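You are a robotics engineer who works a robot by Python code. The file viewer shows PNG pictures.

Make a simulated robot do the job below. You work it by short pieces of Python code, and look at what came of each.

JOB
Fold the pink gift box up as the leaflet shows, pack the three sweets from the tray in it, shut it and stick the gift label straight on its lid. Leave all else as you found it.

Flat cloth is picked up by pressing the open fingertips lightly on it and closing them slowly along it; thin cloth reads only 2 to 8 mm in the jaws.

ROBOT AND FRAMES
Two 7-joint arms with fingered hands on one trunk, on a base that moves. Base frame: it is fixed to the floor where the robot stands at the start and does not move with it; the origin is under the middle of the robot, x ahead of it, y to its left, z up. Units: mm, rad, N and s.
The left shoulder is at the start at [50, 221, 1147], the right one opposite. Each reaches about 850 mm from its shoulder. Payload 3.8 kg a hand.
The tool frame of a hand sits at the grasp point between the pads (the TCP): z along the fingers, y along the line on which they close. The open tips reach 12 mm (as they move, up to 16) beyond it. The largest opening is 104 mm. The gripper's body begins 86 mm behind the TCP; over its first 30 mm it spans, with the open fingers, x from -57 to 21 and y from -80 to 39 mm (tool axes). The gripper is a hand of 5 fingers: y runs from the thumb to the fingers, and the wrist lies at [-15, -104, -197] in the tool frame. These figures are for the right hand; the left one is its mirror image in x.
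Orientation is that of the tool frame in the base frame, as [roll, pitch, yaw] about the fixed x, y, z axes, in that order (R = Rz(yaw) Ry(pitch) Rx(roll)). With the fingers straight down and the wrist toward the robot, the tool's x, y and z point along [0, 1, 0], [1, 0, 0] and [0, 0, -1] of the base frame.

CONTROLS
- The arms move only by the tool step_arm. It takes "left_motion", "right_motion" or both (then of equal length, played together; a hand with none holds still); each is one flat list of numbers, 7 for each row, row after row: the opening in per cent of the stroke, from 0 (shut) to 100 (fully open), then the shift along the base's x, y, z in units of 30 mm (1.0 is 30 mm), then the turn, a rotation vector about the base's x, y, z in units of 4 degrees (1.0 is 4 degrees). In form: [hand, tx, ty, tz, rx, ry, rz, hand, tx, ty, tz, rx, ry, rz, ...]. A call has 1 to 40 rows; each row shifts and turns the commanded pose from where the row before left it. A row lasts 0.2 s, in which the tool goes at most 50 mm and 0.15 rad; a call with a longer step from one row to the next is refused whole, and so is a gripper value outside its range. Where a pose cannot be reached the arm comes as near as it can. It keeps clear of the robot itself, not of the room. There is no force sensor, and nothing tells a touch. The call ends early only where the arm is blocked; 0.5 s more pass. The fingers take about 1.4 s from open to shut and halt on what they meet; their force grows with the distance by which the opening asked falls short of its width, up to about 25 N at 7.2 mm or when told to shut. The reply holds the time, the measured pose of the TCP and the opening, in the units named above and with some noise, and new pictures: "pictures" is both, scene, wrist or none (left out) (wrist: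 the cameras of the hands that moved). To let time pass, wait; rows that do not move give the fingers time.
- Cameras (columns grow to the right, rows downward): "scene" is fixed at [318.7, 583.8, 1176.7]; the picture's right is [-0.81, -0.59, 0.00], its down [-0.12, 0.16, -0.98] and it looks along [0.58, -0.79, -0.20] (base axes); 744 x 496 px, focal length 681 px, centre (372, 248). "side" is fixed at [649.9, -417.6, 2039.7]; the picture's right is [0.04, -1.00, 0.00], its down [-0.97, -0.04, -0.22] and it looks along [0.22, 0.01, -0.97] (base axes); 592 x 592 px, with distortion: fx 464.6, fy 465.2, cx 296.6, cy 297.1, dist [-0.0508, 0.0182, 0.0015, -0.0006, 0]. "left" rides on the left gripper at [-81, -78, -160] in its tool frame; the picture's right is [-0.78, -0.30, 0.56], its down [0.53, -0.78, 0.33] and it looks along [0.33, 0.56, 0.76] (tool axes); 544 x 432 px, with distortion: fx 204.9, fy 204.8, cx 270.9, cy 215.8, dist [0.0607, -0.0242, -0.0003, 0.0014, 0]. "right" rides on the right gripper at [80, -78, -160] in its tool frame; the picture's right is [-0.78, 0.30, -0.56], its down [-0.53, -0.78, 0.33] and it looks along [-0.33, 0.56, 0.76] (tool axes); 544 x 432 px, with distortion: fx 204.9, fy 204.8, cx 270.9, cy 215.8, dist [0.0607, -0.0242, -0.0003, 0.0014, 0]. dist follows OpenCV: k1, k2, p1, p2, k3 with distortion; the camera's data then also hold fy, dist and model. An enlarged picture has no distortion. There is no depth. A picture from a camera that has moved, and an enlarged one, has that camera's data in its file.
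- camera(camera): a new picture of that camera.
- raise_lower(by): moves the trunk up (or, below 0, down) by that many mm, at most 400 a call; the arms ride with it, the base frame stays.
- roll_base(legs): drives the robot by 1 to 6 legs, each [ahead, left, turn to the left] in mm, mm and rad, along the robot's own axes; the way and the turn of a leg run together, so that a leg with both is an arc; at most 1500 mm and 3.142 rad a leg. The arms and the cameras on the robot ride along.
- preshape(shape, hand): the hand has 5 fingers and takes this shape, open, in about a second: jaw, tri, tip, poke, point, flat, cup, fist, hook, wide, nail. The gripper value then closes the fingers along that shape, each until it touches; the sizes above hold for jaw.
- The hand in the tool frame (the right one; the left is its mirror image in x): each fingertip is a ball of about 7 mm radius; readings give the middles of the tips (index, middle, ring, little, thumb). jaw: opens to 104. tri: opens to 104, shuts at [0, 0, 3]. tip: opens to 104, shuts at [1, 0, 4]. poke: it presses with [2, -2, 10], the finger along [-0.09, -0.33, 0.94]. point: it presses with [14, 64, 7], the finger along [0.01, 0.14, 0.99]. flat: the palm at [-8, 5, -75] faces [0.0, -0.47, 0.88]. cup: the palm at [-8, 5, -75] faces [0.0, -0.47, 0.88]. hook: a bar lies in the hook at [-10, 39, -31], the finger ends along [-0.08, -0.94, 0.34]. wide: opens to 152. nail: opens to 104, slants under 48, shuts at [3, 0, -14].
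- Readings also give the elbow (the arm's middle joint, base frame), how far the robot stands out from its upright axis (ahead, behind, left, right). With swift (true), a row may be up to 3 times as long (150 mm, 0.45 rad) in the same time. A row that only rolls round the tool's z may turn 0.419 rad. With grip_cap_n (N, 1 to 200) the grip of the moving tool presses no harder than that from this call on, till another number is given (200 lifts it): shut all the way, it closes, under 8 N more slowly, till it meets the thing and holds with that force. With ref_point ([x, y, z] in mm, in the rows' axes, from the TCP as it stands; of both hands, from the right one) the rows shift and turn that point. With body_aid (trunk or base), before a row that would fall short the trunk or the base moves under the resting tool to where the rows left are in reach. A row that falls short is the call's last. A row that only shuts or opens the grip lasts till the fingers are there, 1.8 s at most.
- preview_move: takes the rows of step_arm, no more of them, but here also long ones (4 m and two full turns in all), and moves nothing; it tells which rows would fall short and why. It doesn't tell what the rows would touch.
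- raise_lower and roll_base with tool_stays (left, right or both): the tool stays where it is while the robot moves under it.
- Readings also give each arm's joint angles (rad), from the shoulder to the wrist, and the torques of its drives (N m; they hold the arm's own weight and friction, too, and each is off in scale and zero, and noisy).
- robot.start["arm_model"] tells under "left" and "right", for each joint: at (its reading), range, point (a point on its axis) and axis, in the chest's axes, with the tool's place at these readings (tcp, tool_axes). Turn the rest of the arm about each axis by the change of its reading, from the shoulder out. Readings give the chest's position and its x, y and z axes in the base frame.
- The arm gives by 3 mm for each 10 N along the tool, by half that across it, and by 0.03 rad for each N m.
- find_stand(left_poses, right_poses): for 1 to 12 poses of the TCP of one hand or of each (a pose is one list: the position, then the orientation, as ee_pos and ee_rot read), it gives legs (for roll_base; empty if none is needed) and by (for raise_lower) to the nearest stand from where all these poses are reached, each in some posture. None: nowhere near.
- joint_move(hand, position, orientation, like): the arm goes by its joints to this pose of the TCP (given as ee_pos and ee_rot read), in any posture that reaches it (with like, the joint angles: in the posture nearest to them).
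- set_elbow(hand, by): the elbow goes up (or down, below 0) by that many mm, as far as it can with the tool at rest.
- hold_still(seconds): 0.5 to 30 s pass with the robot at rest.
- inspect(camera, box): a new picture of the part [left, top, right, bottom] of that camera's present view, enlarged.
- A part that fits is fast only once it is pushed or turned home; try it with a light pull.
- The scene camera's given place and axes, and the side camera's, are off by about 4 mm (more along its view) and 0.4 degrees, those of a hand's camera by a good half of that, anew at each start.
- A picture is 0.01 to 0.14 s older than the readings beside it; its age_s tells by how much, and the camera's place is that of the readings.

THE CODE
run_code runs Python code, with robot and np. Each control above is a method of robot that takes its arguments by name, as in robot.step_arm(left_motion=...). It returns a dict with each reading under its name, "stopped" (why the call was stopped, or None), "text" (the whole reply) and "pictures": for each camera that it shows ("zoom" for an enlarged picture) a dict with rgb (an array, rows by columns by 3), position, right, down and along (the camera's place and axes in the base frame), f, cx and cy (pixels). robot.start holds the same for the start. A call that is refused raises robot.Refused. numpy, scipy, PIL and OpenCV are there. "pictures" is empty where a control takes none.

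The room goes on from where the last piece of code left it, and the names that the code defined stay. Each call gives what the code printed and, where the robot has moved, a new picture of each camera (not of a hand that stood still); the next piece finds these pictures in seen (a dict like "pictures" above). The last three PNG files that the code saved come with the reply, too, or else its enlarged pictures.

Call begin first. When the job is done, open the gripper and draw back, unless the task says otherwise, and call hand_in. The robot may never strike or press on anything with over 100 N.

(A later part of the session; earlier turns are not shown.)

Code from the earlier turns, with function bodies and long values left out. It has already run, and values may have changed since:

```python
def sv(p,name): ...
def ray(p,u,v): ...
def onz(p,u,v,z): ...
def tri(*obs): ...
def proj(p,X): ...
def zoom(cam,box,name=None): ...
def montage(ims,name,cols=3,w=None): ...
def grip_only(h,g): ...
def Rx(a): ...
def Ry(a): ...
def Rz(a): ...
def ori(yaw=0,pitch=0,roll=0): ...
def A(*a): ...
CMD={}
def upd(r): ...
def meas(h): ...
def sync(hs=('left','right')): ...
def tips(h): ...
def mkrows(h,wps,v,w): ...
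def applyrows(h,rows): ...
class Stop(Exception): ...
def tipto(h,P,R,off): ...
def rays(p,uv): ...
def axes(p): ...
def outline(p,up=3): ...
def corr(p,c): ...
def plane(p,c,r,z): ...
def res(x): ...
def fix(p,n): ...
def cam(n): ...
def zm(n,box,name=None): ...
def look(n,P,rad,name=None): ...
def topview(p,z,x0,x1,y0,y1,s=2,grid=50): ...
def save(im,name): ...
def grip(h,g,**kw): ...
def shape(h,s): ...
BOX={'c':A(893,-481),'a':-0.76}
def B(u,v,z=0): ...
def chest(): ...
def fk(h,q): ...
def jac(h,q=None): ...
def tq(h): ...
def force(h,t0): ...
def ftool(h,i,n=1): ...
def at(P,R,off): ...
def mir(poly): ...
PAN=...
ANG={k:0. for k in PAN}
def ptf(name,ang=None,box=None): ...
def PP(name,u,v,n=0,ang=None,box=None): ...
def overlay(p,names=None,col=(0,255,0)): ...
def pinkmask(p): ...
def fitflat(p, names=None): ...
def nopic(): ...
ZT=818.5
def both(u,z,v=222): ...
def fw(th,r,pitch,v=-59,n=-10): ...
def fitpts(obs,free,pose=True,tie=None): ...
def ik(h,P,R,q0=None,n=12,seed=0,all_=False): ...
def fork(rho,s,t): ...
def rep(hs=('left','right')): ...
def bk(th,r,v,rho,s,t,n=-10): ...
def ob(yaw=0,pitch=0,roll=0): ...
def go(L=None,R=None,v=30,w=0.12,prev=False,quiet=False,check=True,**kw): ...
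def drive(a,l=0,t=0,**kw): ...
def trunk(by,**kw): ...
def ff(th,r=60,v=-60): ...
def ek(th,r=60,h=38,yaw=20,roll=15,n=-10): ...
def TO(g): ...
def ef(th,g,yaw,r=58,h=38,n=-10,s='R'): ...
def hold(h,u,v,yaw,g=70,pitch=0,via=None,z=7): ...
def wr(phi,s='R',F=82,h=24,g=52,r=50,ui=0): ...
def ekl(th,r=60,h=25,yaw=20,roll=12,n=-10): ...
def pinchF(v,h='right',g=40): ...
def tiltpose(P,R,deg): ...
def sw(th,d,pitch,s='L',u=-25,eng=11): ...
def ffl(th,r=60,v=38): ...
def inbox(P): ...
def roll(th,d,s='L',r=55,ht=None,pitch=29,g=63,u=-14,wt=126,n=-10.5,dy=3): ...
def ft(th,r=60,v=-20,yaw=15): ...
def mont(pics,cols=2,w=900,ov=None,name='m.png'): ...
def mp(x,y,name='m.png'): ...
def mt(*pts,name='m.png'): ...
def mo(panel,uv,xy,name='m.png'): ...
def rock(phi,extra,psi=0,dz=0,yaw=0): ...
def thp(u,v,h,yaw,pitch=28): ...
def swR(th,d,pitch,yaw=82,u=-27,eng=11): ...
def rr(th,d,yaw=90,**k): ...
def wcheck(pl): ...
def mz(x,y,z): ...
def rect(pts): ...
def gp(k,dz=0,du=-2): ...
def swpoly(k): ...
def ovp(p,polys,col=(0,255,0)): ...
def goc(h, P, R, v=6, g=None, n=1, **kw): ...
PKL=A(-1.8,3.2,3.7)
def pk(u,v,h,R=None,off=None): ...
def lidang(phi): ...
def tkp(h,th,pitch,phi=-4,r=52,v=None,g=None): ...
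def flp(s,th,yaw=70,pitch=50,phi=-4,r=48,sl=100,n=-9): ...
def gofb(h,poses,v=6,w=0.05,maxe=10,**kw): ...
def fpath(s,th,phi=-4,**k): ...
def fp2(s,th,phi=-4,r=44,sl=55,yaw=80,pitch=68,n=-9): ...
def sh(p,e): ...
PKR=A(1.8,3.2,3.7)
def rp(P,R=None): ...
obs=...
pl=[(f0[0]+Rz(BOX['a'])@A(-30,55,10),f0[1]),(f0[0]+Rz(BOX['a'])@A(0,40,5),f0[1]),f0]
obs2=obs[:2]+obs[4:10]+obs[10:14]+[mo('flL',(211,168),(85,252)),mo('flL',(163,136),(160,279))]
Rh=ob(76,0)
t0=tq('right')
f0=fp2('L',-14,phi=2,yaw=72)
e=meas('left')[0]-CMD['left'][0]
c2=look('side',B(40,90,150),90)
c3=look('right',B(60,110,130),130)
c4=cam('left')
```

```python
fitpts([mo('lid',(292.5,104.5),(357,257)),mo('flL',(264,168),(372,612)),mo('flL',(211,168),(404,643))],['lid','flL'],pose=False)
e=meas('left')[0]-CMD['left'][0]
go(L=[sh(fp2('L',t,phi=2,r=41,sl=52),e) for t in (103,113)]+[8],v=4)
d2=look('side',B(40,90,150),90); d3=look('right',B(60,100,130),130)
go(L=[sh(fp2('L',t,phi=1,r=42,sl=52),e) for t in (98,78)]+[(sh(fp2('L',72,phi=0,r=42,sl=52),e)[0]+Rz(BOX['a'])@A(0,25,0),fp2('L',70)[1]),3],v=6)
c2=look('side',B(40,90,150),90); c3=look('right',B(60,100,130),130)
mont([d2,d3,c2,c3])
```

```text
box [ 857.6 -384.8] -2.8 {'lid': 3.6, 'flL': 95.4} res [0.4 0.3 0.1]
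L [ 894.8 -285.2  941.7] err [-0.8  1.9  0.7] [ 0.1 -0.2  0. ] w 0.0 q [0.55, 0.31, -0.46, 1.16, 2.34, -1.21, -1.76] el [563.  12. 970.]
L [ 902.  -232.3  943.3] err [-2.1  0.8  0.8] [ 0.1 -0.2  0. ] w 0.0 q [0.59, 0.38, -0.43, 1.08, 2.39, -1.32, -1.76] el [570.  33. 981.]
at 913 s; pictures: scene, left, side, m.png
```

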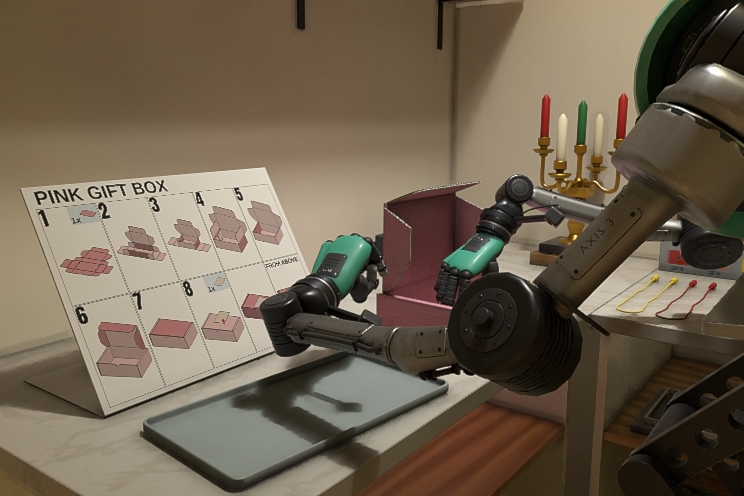

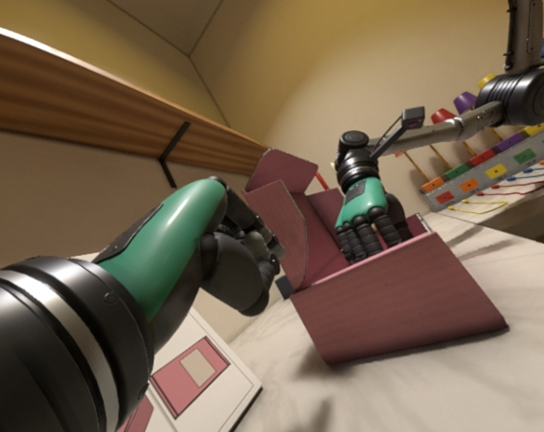

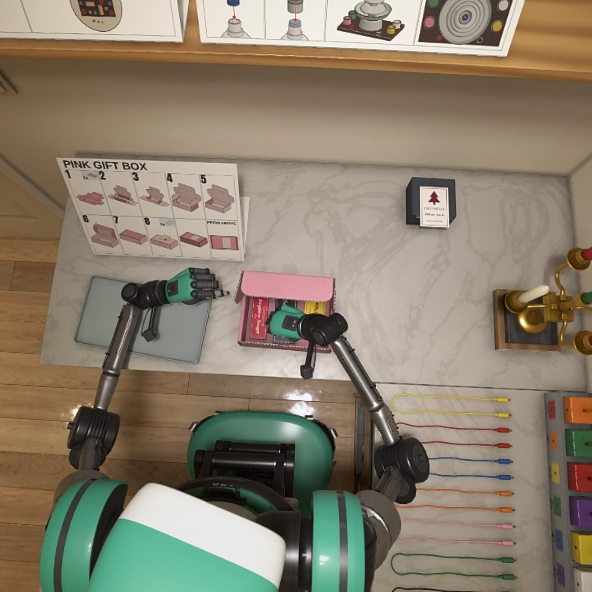

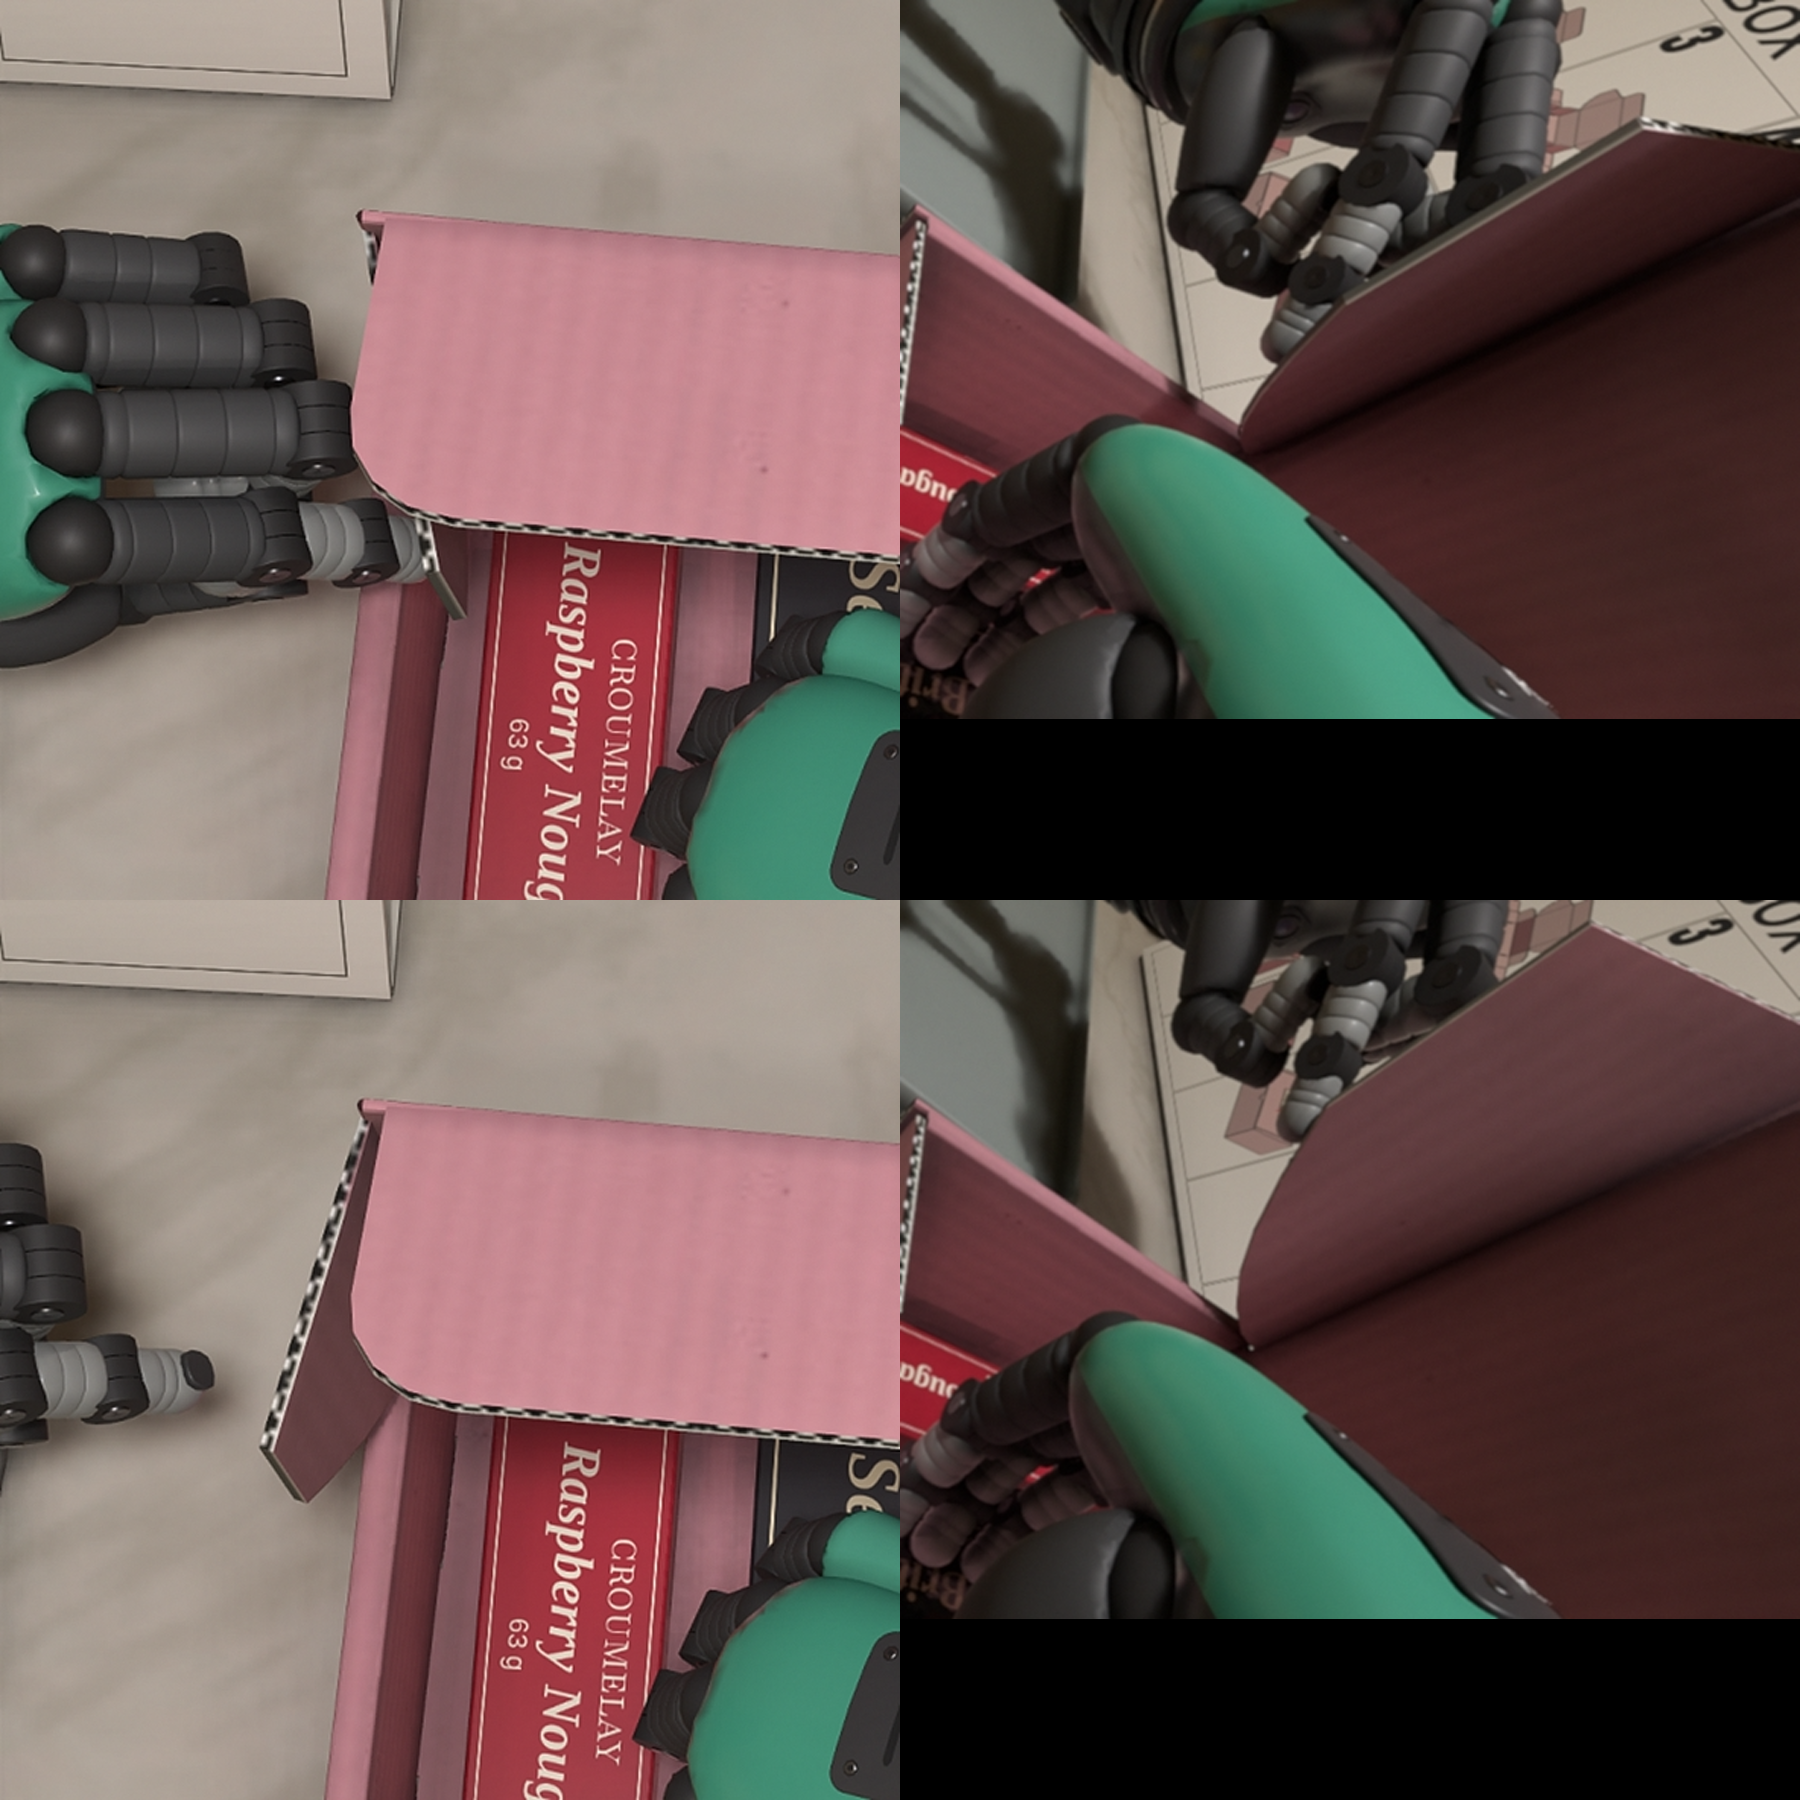

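```python
fitpts([mo('lid',(292.5,104.5),(361,216)),mo('flL',(264,168),(432,572)),mo('flL',(211,168),(461,617))],['lid','flL'],pose=False)
fitpts([mo('lid',(292.5,104.5),(362,1105)),mo('flL',(264,168),(266,1447)),mo('flL',(211,168),(302,1500))],['lid','flL'],pose=False)
go(L=[sh(fp2('L',t,phi=1,r=38,sl=55),e) for t in (72,90,105,119)]+[8],v=5)
d2=look('side',B(40,90,150),90)
go(L=[sh(fp2('L',t,phi=1,r=38,sl=55),e) for t in (100,80)]+[(sh(fp2('L',72,phi=0,r=42,sl=52),e)[0]+Rz(BOX['a'])@A(0,25,0),fp2('L',70)[1]),3],v=6)
c2=look('side',B(40,90,150),90)
mont([d2,c2])
```

```text
box [ 857.6 -384.8] -2.8 {'lid': 0.5, 'flL': 105.7} res [0.4 0.5 0.2]
box [ 857.6 -384.8] -2.8 {'lid': -0.5, 'flL': 76.4} res [0.1 0.1 0.2]
L [ 899.6 -285.8  944. ] err [-0.3  4.3 -0.8] [ 0.2 -0.1  0. ] w 0.0 q [0.57, 0.3, -0.45, 1.14, 2.33, -1.21, -1.75] el [570.   5. 970.]
L [ 903.2 -231.2  941.8] err [-0.9  1.9 -0.7] [ 0.2 -0.1  0. ] w 0.0 q [0.58, 0.37, -0.42, 1.08, 2.38, -1.32, -1.76] el [572.  29. 978.]
at 921 s; pictures: scene, side, m.png
```

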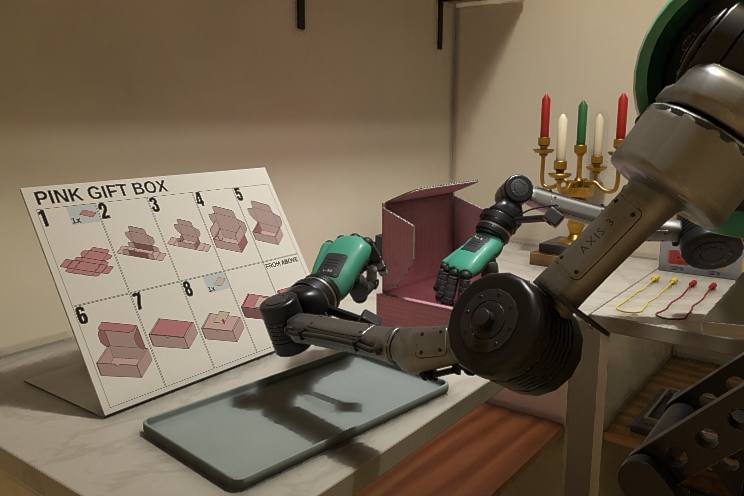

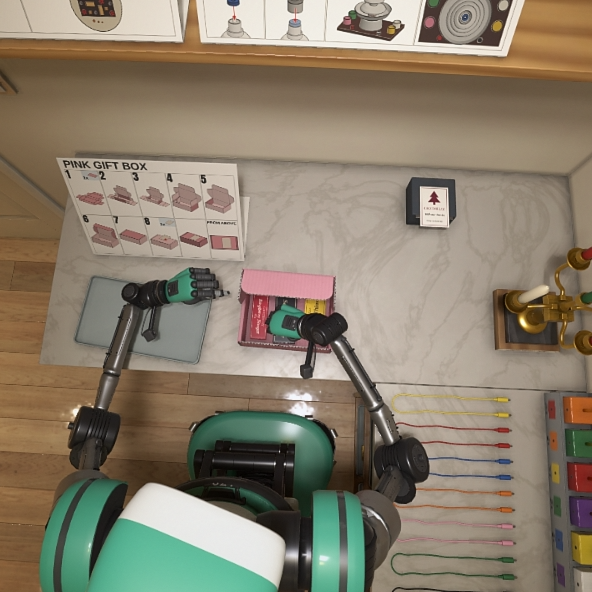

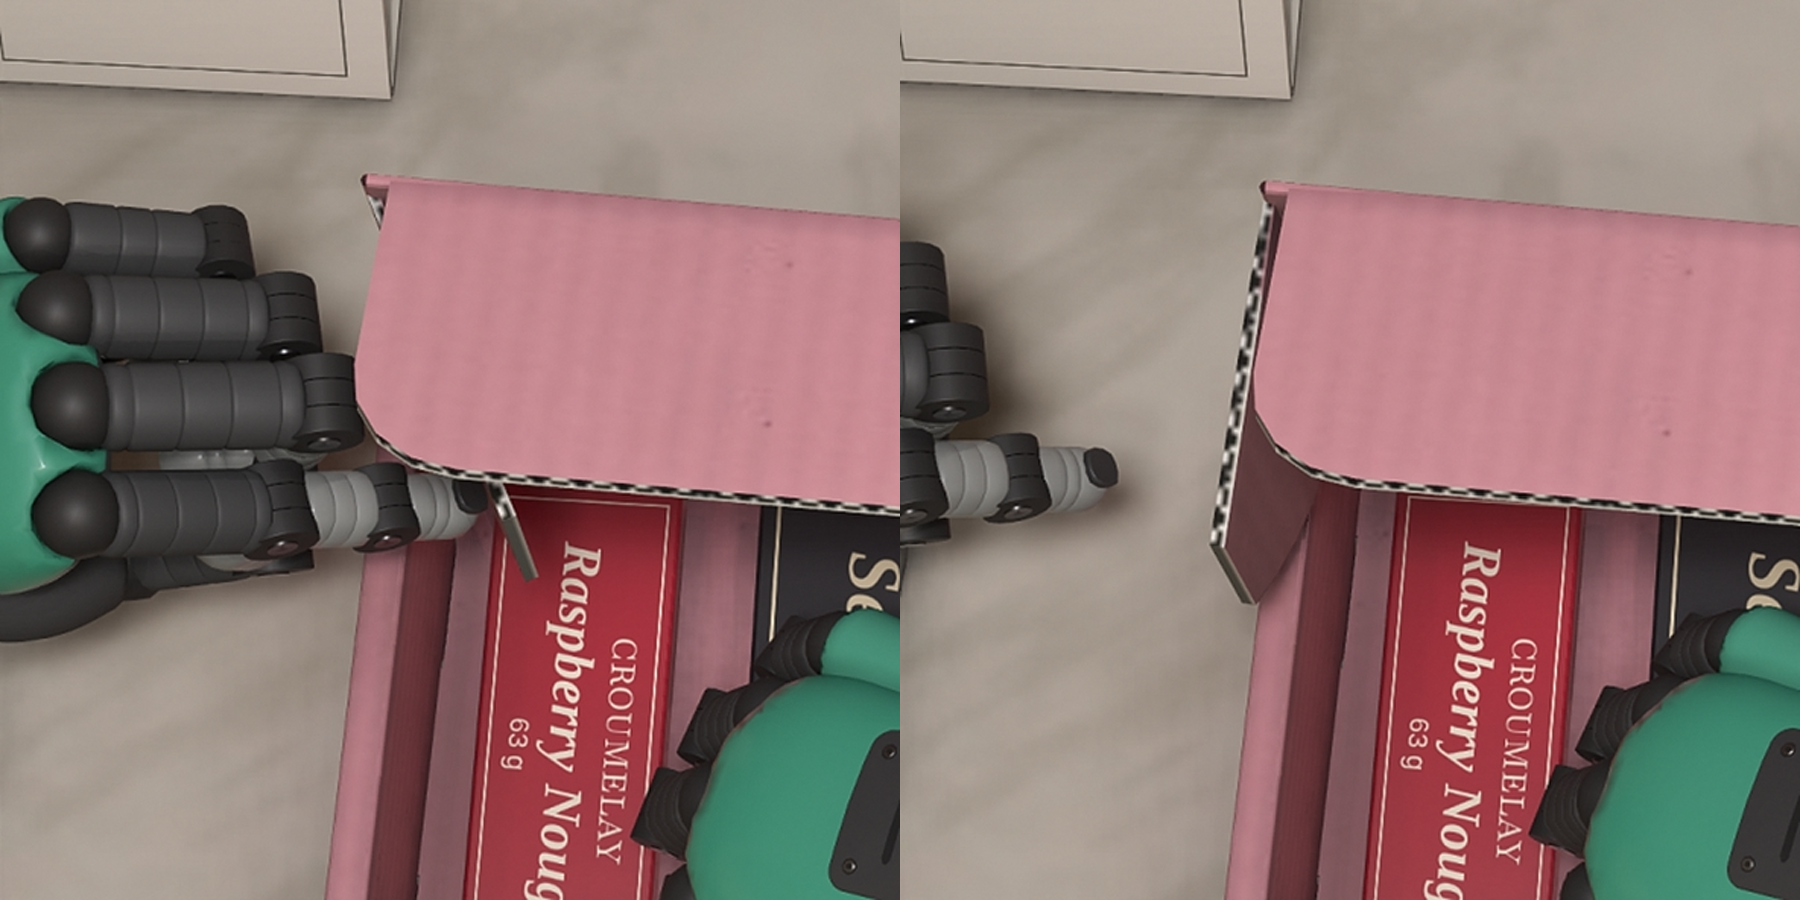

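```python
fitpts([mo('lid',(292.5,104.5),(1265,187)),mo('flL',(264,168),(1217,545)),mo('flL',(211,168),(1249,602))],['lid','flL'],pose=False)
P,R=CMD['left']
go(R=[(B(-35,5,42),Rh),(B(-42,0,70),ob(76,8)),(B(-46,-35,103),ob(76,18)),(B(-46,-200,115),ob(76,18)),(B(-20,-230,170),ob(40,10))],L=[(P+A(-40,25,15),R)],v=16,quiet=True)
drive(-40,0,0)
c2=look('side',B(0,0,100),180); c1=look('scene',B(0,0,120),160); c3=cam('left'); c4=cam('right')
mont([c2,c1,c3,c4],ov=['F','K','lid','tuck','flR','flL','base'])
```

```text
box [ 857.6 -384.8] -2.8 {'lid': -1.9, 'flL': 85.3} res [0.3 0.3 0.4]
None [342.0, -291.7, -0.001]
at 929 s; pictures: scene, right, left, side, m.png
```

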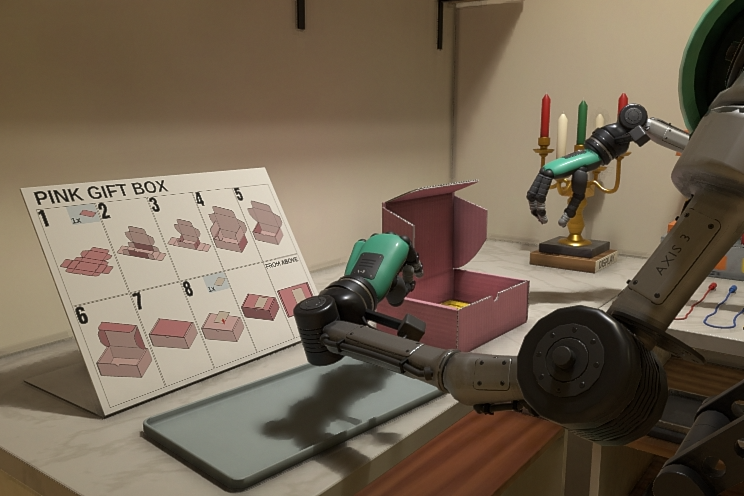

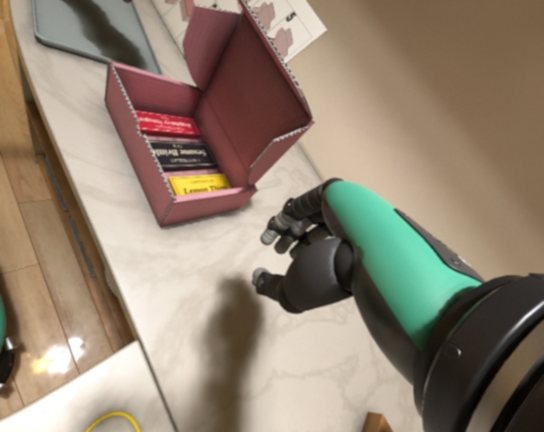

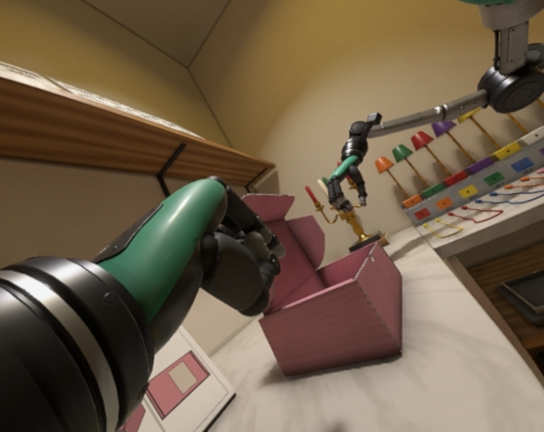

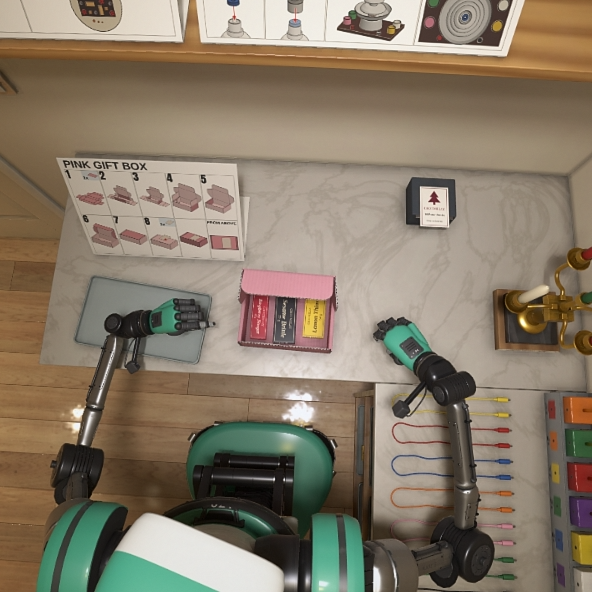

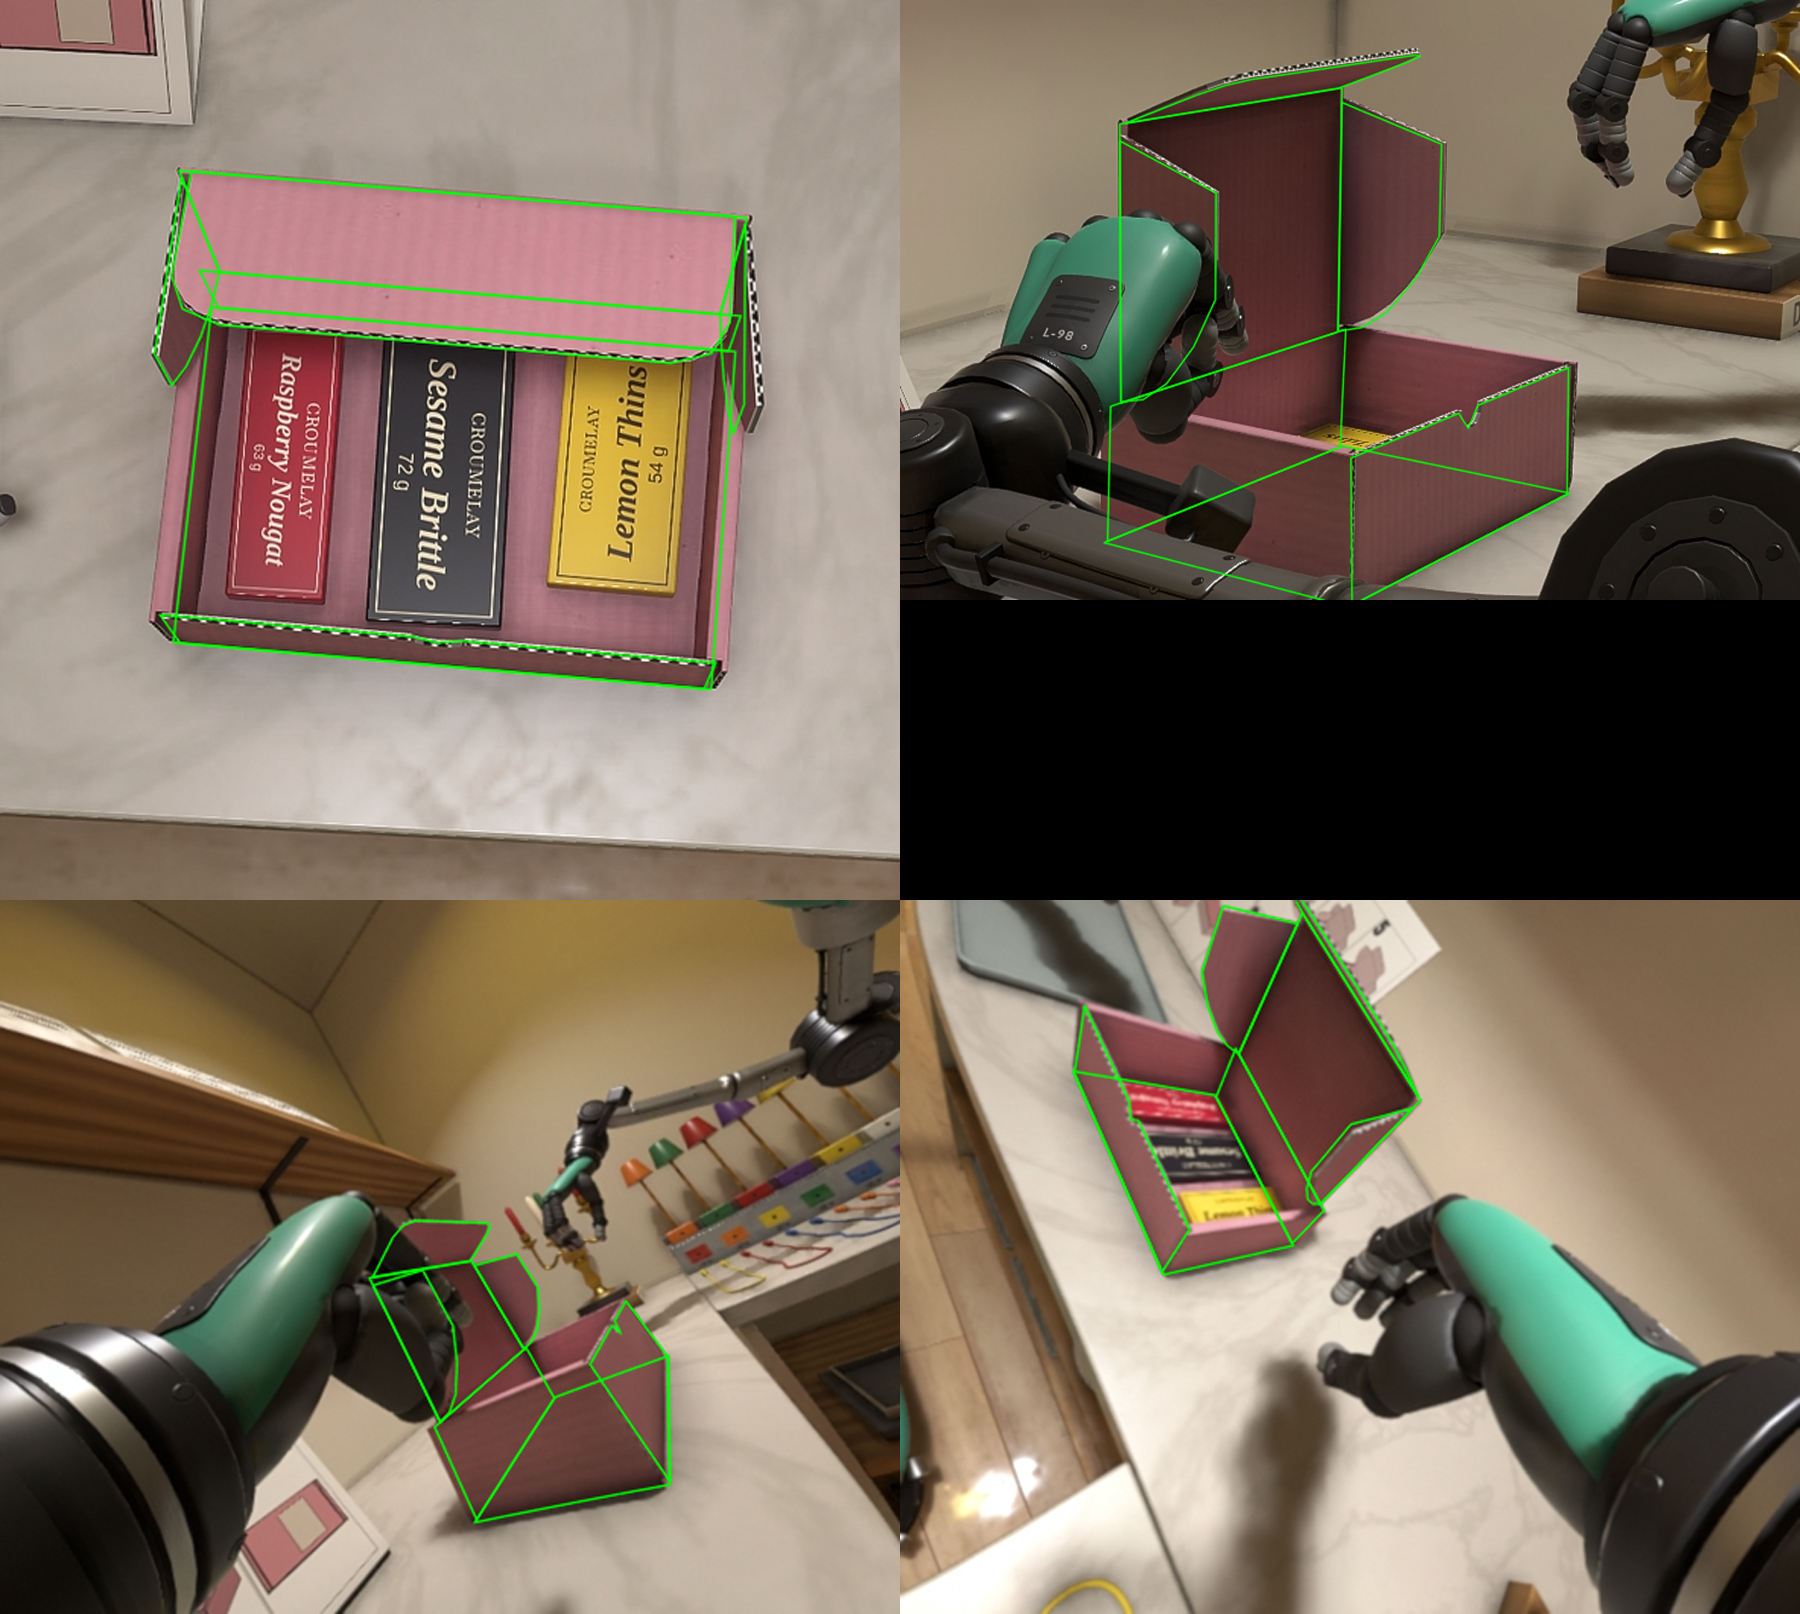

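```python
fitpts([mo('lid',(292.5,-104.5),(749,217)),mo('flR',(264,-168),(758,405)),mo('flR',(211,-168),(751,431)),mo('flL',(264,168),(155,354)),mo('lid',(292.5,104.5),(180,171))],['lid','flR','flL'],pose=False)
print([inbox(mz(*p,ZT+75)) for p in [(151,610),(168,612),(160,500),(177,500)]])
Rl=ob(-80,58)
go(L=[pk(-42,150,115,Rl),pk(-42,114.5,96,Rl),1],v=14,quiet=True); t0=tq('left'); e=meas('left')[0]-CMD['left'][0]
print(inbox(tips('left')[0]))
go(L=[sh(pk(-42,114.5,86,Rl),e),sh(pk(-42,114.5,77,Rl),e),1],v=3,quiet=True); print('press',force('left',t0),inbox(tips('left')[0]))
grip('right',100); shape('right','poke')
R_=ob(10,0)
go(R=[rp(B(-60,-150,150),ob(20,0)),rp(B(-52,-35,120),R_),rp(B(-52,-35,64),R_),1],v=18,quiet=True); e=meas('right')[0]-CMD['right'][0]
go(R=[sh(rp(B(-60,-35,63),R_),e),sh(rp(B(-71,-35,63),R_),e),3],v=2.5,quiet=True); print(inbox(tips('right')[0]))
go(R=[sh(rp(B(-56,-35,66),R_),e),rp(B(-55,-40,115),R_),rp(B(-55,-190,135),ob(50,30))],v=14,quiet=True)
c2=look('side',B(0,0,100),180); c3=cam('left')
mont([c2,c3],ov=['F','base'])
```

```text
box [ 857.6 -384.8] -2.8 {'lid': -1.9, 'flR': 79.8, 'flL': 85.4} res [0.6 1.  1.  0.1 0.4]
[array([-70.2, 116.7,  75. ]), array([-70.4, 109.7,  75. ]), array([-24.9, 118.3,  75. ]), array([-24.3, 111.3,  75. ])]
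[-43.  114.7  94.2]
press [ 0.5 -0.3  6. ] [-42.  115.9  82.1]
[-74.6 -34.8  63.5]
at 946 s; pictures: scene, right, left, side, m.png
```

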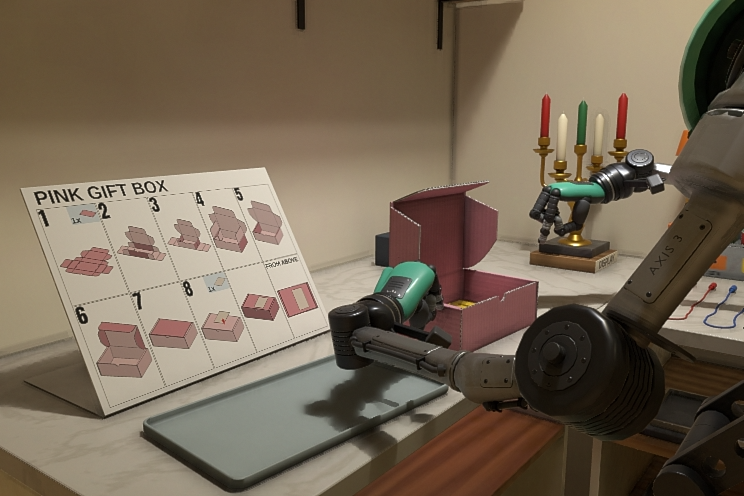

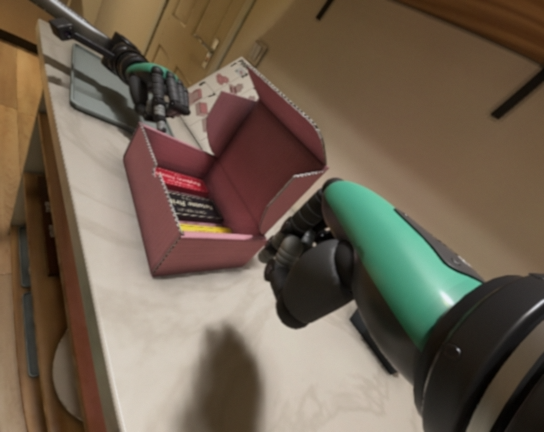

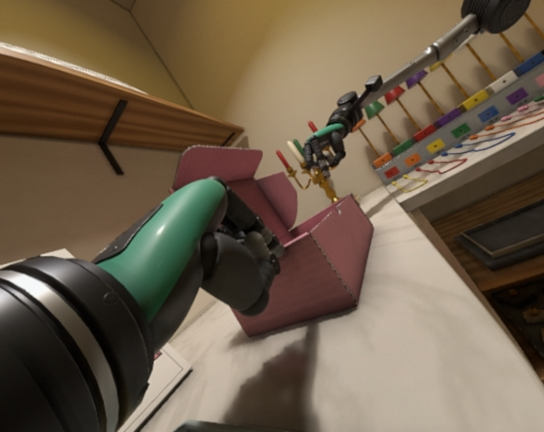

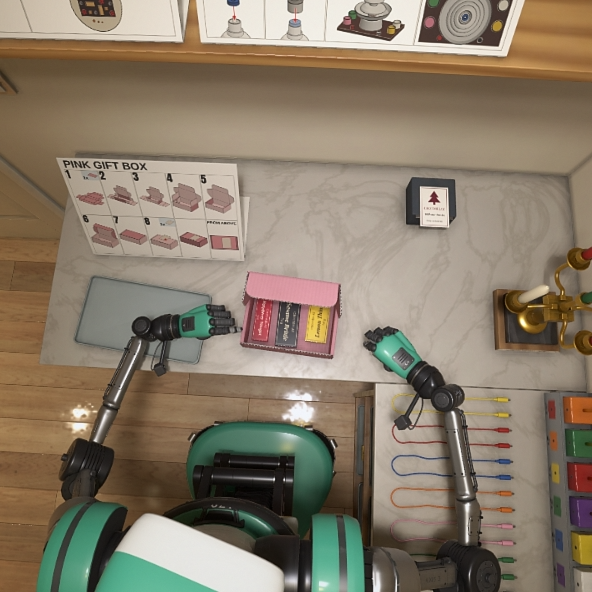

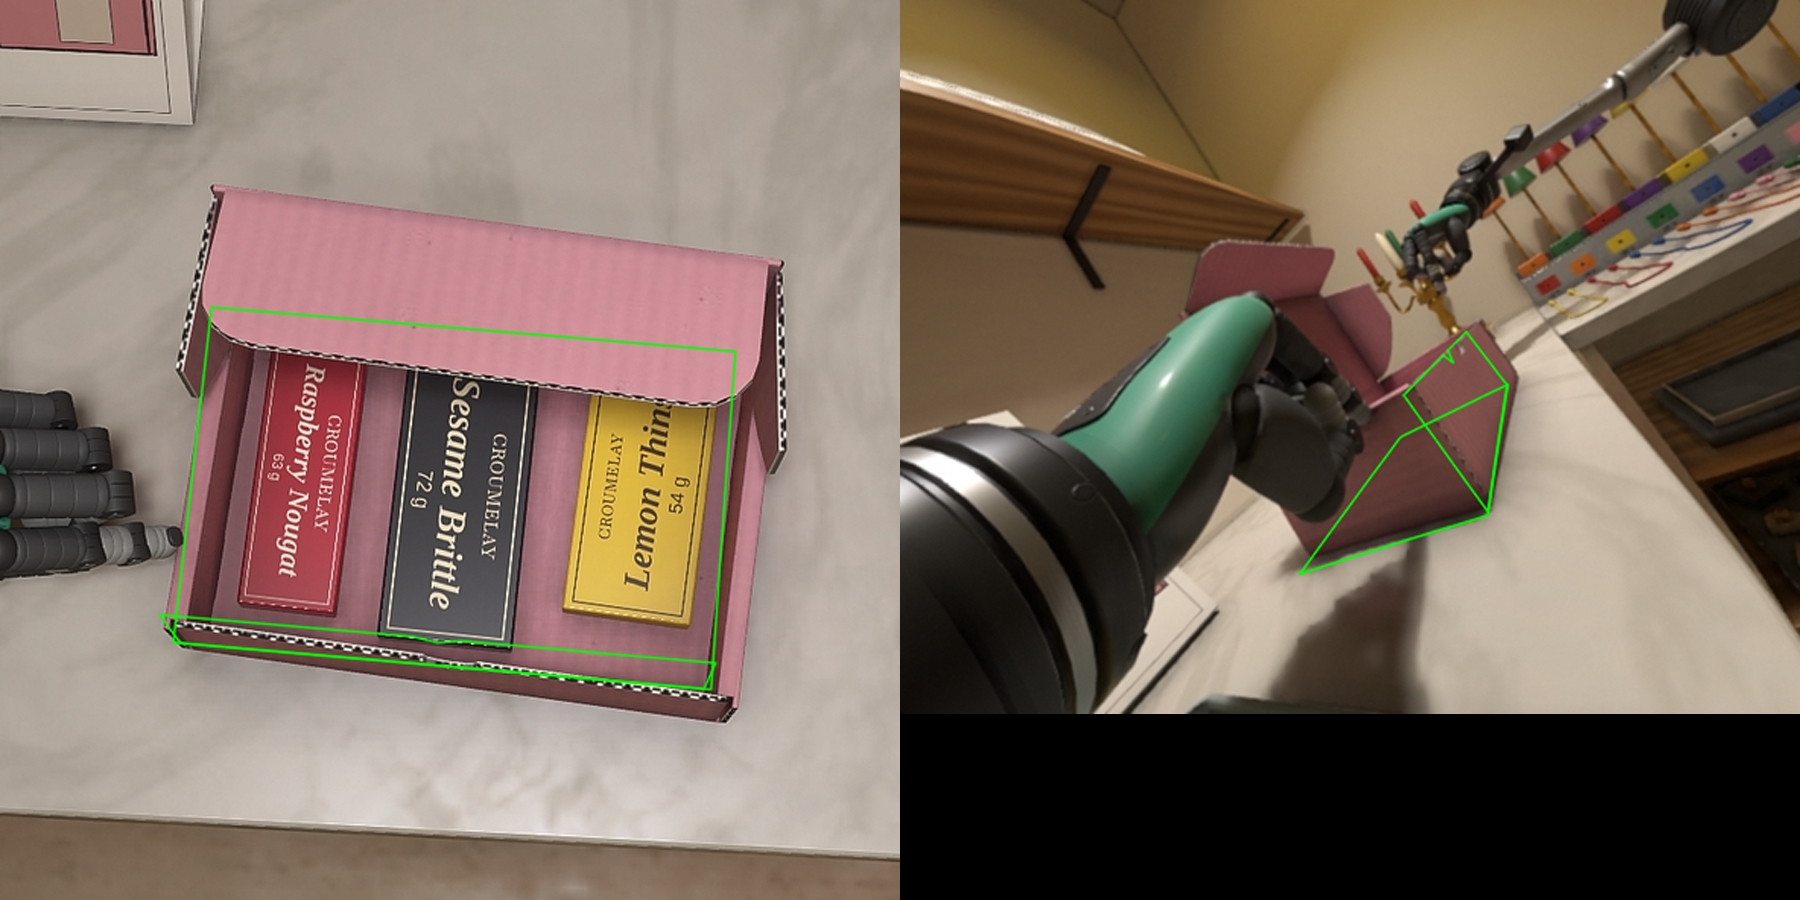

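```python
import inspect as _i
print(BOX,ANG); print(PAN); print(CMD)
nopic()
```

```text
{'c': array([ 857.6, -384.8]), 'a': np.float64(-2.788558755135713)} {'base': 0.0, 'F': np.float64(92.25811139333726), 'K': np.float64(91.28407655799933), 'lid': np.float64(-1.9156965767952223), 'tuck': np.float64(68.86580060549613), 'eFL': 88, 'eKL': 93, 'flL': np.float64(85.4092573227213), 'oL': 90, 'rL': 90, 'iL': 90, 'eFR': 90, 'eKR': 90, 'flR': np.float64(79.83941105249954), 'oR': 90, 'rR': 90, 'iR': 90}
{'base': (None, None, None, [(-74.5, -116), (-74.5, 116), (74.5, 116), (74.5, -116)]), 'F': ('base', (-74.5, 0), (-1, 0), [(-74.5, -113), (-147, -113), (-147, -10), (-137, 0), (-147, 10), (-147, 113), (-74.5, 113)]), 'K': ('base', (74.5, 0), (1, 0), [(74.5, -113), (147.5, -113), (147.5, 113), (74.5, 113)]), 'lid': ('K', (147.5, 0), (1, 0), [(147.5, -104.5), (292.5, -104.5), (292.5, 104.5), (147.5, 104.5)]), 'tuck': ('lid', (292.5, 0), (1, 0), [(292.5, -100), (340, -100), (354, -94), (359.5, -80), (359.5, 80), (354, 94), (340, 100), (292.5, 100)]), 'eFL': ('F', (0, 113), (0, 1), [(-76, 113), (-76, 179), (-80, 183), (-129, 183), (-142, 158), (-146, 113)]), 'eKL': ('K', (0, 113), (0, 1), [(76, 113), (76, 179), (80, 183), (129, 183), (142, 158), (146, 113)]), 'flL': ('lid', (0, 104.5), (0, 1), [(148, 104.5), (152, 120), (163, 136), (185, 154), (211, 168), (264, 168), (284, 104.5)]), 'oL': ('base', (0, 116), (0, 1), [(-75.5, 116), (-75.5, 188), (75.5, 188), (75.5, 116)]), 'rL': ('oL', (0, 188), (0, 1), [(-73, 188), (-73, 195), (73, 195), (73, 188)]), 'iL': ('rL', (0, 195), (0, 1), [(-71, 195), (-68.5, 266), (68.5, 266), (71, 195)]), 'eFR': ('F', (0, -113), (0, -1), [(-76, -113), (-76, -179), (-80, -183), (-129, -183), (-142, -158), (-146, -113)]), 'eKR': ('K', (0, -113), (0, -1), [(76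, -113), (76, -179), (80, -183), (129, -183), (142, -158), (146, -113)]), 'flR': ('lid', (0, -104.5), (0, -1), [(148, -104.5), (152, -120), (163, -136), (185, -154), (211, -168), (264, -168), (284, -104.5)]), 'oR': ('base', (0, -116), (0, -1), [(-75.5, -116), (-75.5, -188), (75.5, -188), (75.5, -116)]), 'rR': ('oR', (0, -188), (0, -1), [(-73, -188), (-73, -195), (73, -195), (73, -188)]), 'iR': ('rR', (0, -195), (0, -1), [(-71, -195), (-68.5, -266), (68.5, -266), (71, -195)])}
{'left': (array([ 822.8, -262.1,  894.8]), array([[ 1. ,  0.1,  0.1],
       [ 0.1, -0.5, -0.8],
       [-0. ,  0.8, -0.5]])), 'right': (array([ 791.6, -576.5,  955.1]), array([[-0.7,  0.6,  0.3],
       [ 0.7,  0.6,  0.4],
       [-0. ,  0.5, -0.9]]))}
at 946 s; pictures: a.png
```

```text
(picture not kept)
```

```python
obs=[mo('F',(-147,113),(173,625)),mo('F',(-147,-113),(730,700)),mo('lid',(292.5,104.5),(214,188)),mo('lid',(292.5,-104.5),(781,263)),
mo('flL',(264,168),(180,369)),mo('flL',(211,168),(193,395)),mo('flR',(264,-168),(783,447)),mo('flR',(211,-168),(774,472)),mo('tuck',(359.5,80),(250,346)),mo('tuck',(359.5,-80),(705,404)),mo('base',(-74.5,116),(186,647)),mo('base',(-74.5,-116),(724,721))]
fitpts(obs,['lid','flL','flR','tuck','F'])
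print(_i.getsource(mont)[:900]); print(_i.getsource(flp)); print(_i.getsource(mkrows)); print(PKL,PKR)
c=B(0,0,90)
pics=[look('side',c,190),look('scene',c,170),cam('left'),cam('right')]
mont(pics,2,900,ov=['F','lid','tuck','flL','flR','oL','oR'])
print(inbox(meas('left')[0]),tips('left') if 0 else '')
```

```text
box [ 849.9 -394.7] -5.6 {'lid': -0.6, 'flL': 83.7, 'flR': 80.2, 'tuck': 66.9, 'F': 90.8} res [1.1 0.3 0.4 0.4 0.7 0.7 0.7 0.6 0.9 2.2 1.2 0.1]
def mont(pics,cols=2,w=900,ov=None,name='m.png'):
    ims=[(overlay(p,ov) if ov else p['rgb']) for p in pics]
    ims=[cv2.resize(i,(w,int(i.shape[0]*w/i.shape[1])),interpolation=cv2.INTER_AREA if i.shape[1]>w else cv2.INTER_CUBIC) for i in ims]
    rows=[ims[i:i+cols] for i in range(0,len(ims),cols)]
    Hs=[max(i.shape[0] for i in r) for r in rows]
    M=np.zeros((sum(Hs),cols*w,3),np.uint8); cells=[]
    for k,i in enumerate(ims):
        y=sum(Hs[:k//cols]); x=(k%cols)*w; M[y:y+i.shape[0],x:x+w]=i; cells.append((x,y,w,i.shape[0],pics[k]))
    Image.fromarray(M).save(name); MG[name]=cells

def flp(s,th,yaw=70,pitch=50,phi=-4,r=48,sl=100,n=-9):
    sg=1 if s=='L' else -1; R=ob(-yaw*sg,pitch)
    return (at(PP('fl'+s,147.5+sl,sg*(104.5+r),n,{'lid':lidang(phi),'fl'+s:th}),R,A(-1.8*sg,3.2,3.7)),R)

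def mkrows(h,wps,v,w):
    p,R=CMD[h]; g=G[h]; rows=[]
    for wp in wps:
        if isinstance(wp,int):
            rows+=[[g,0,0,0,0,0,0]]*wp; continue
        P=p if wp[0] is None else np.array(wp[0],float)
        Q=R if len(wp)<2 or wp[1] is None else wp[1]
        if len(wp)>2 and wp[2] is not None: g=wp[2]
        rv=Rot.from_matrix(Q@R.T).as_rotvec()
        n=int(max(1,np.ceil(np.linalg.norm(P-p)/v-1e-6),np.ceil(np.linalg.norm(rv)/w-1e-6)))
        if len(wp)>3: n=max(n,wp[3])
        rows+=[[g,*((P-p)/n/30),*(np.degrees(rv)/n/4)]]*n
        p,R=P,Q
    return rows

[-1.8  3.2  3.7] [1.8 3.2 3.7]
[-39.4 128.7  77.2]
at 946 s; pictures: m.png
```

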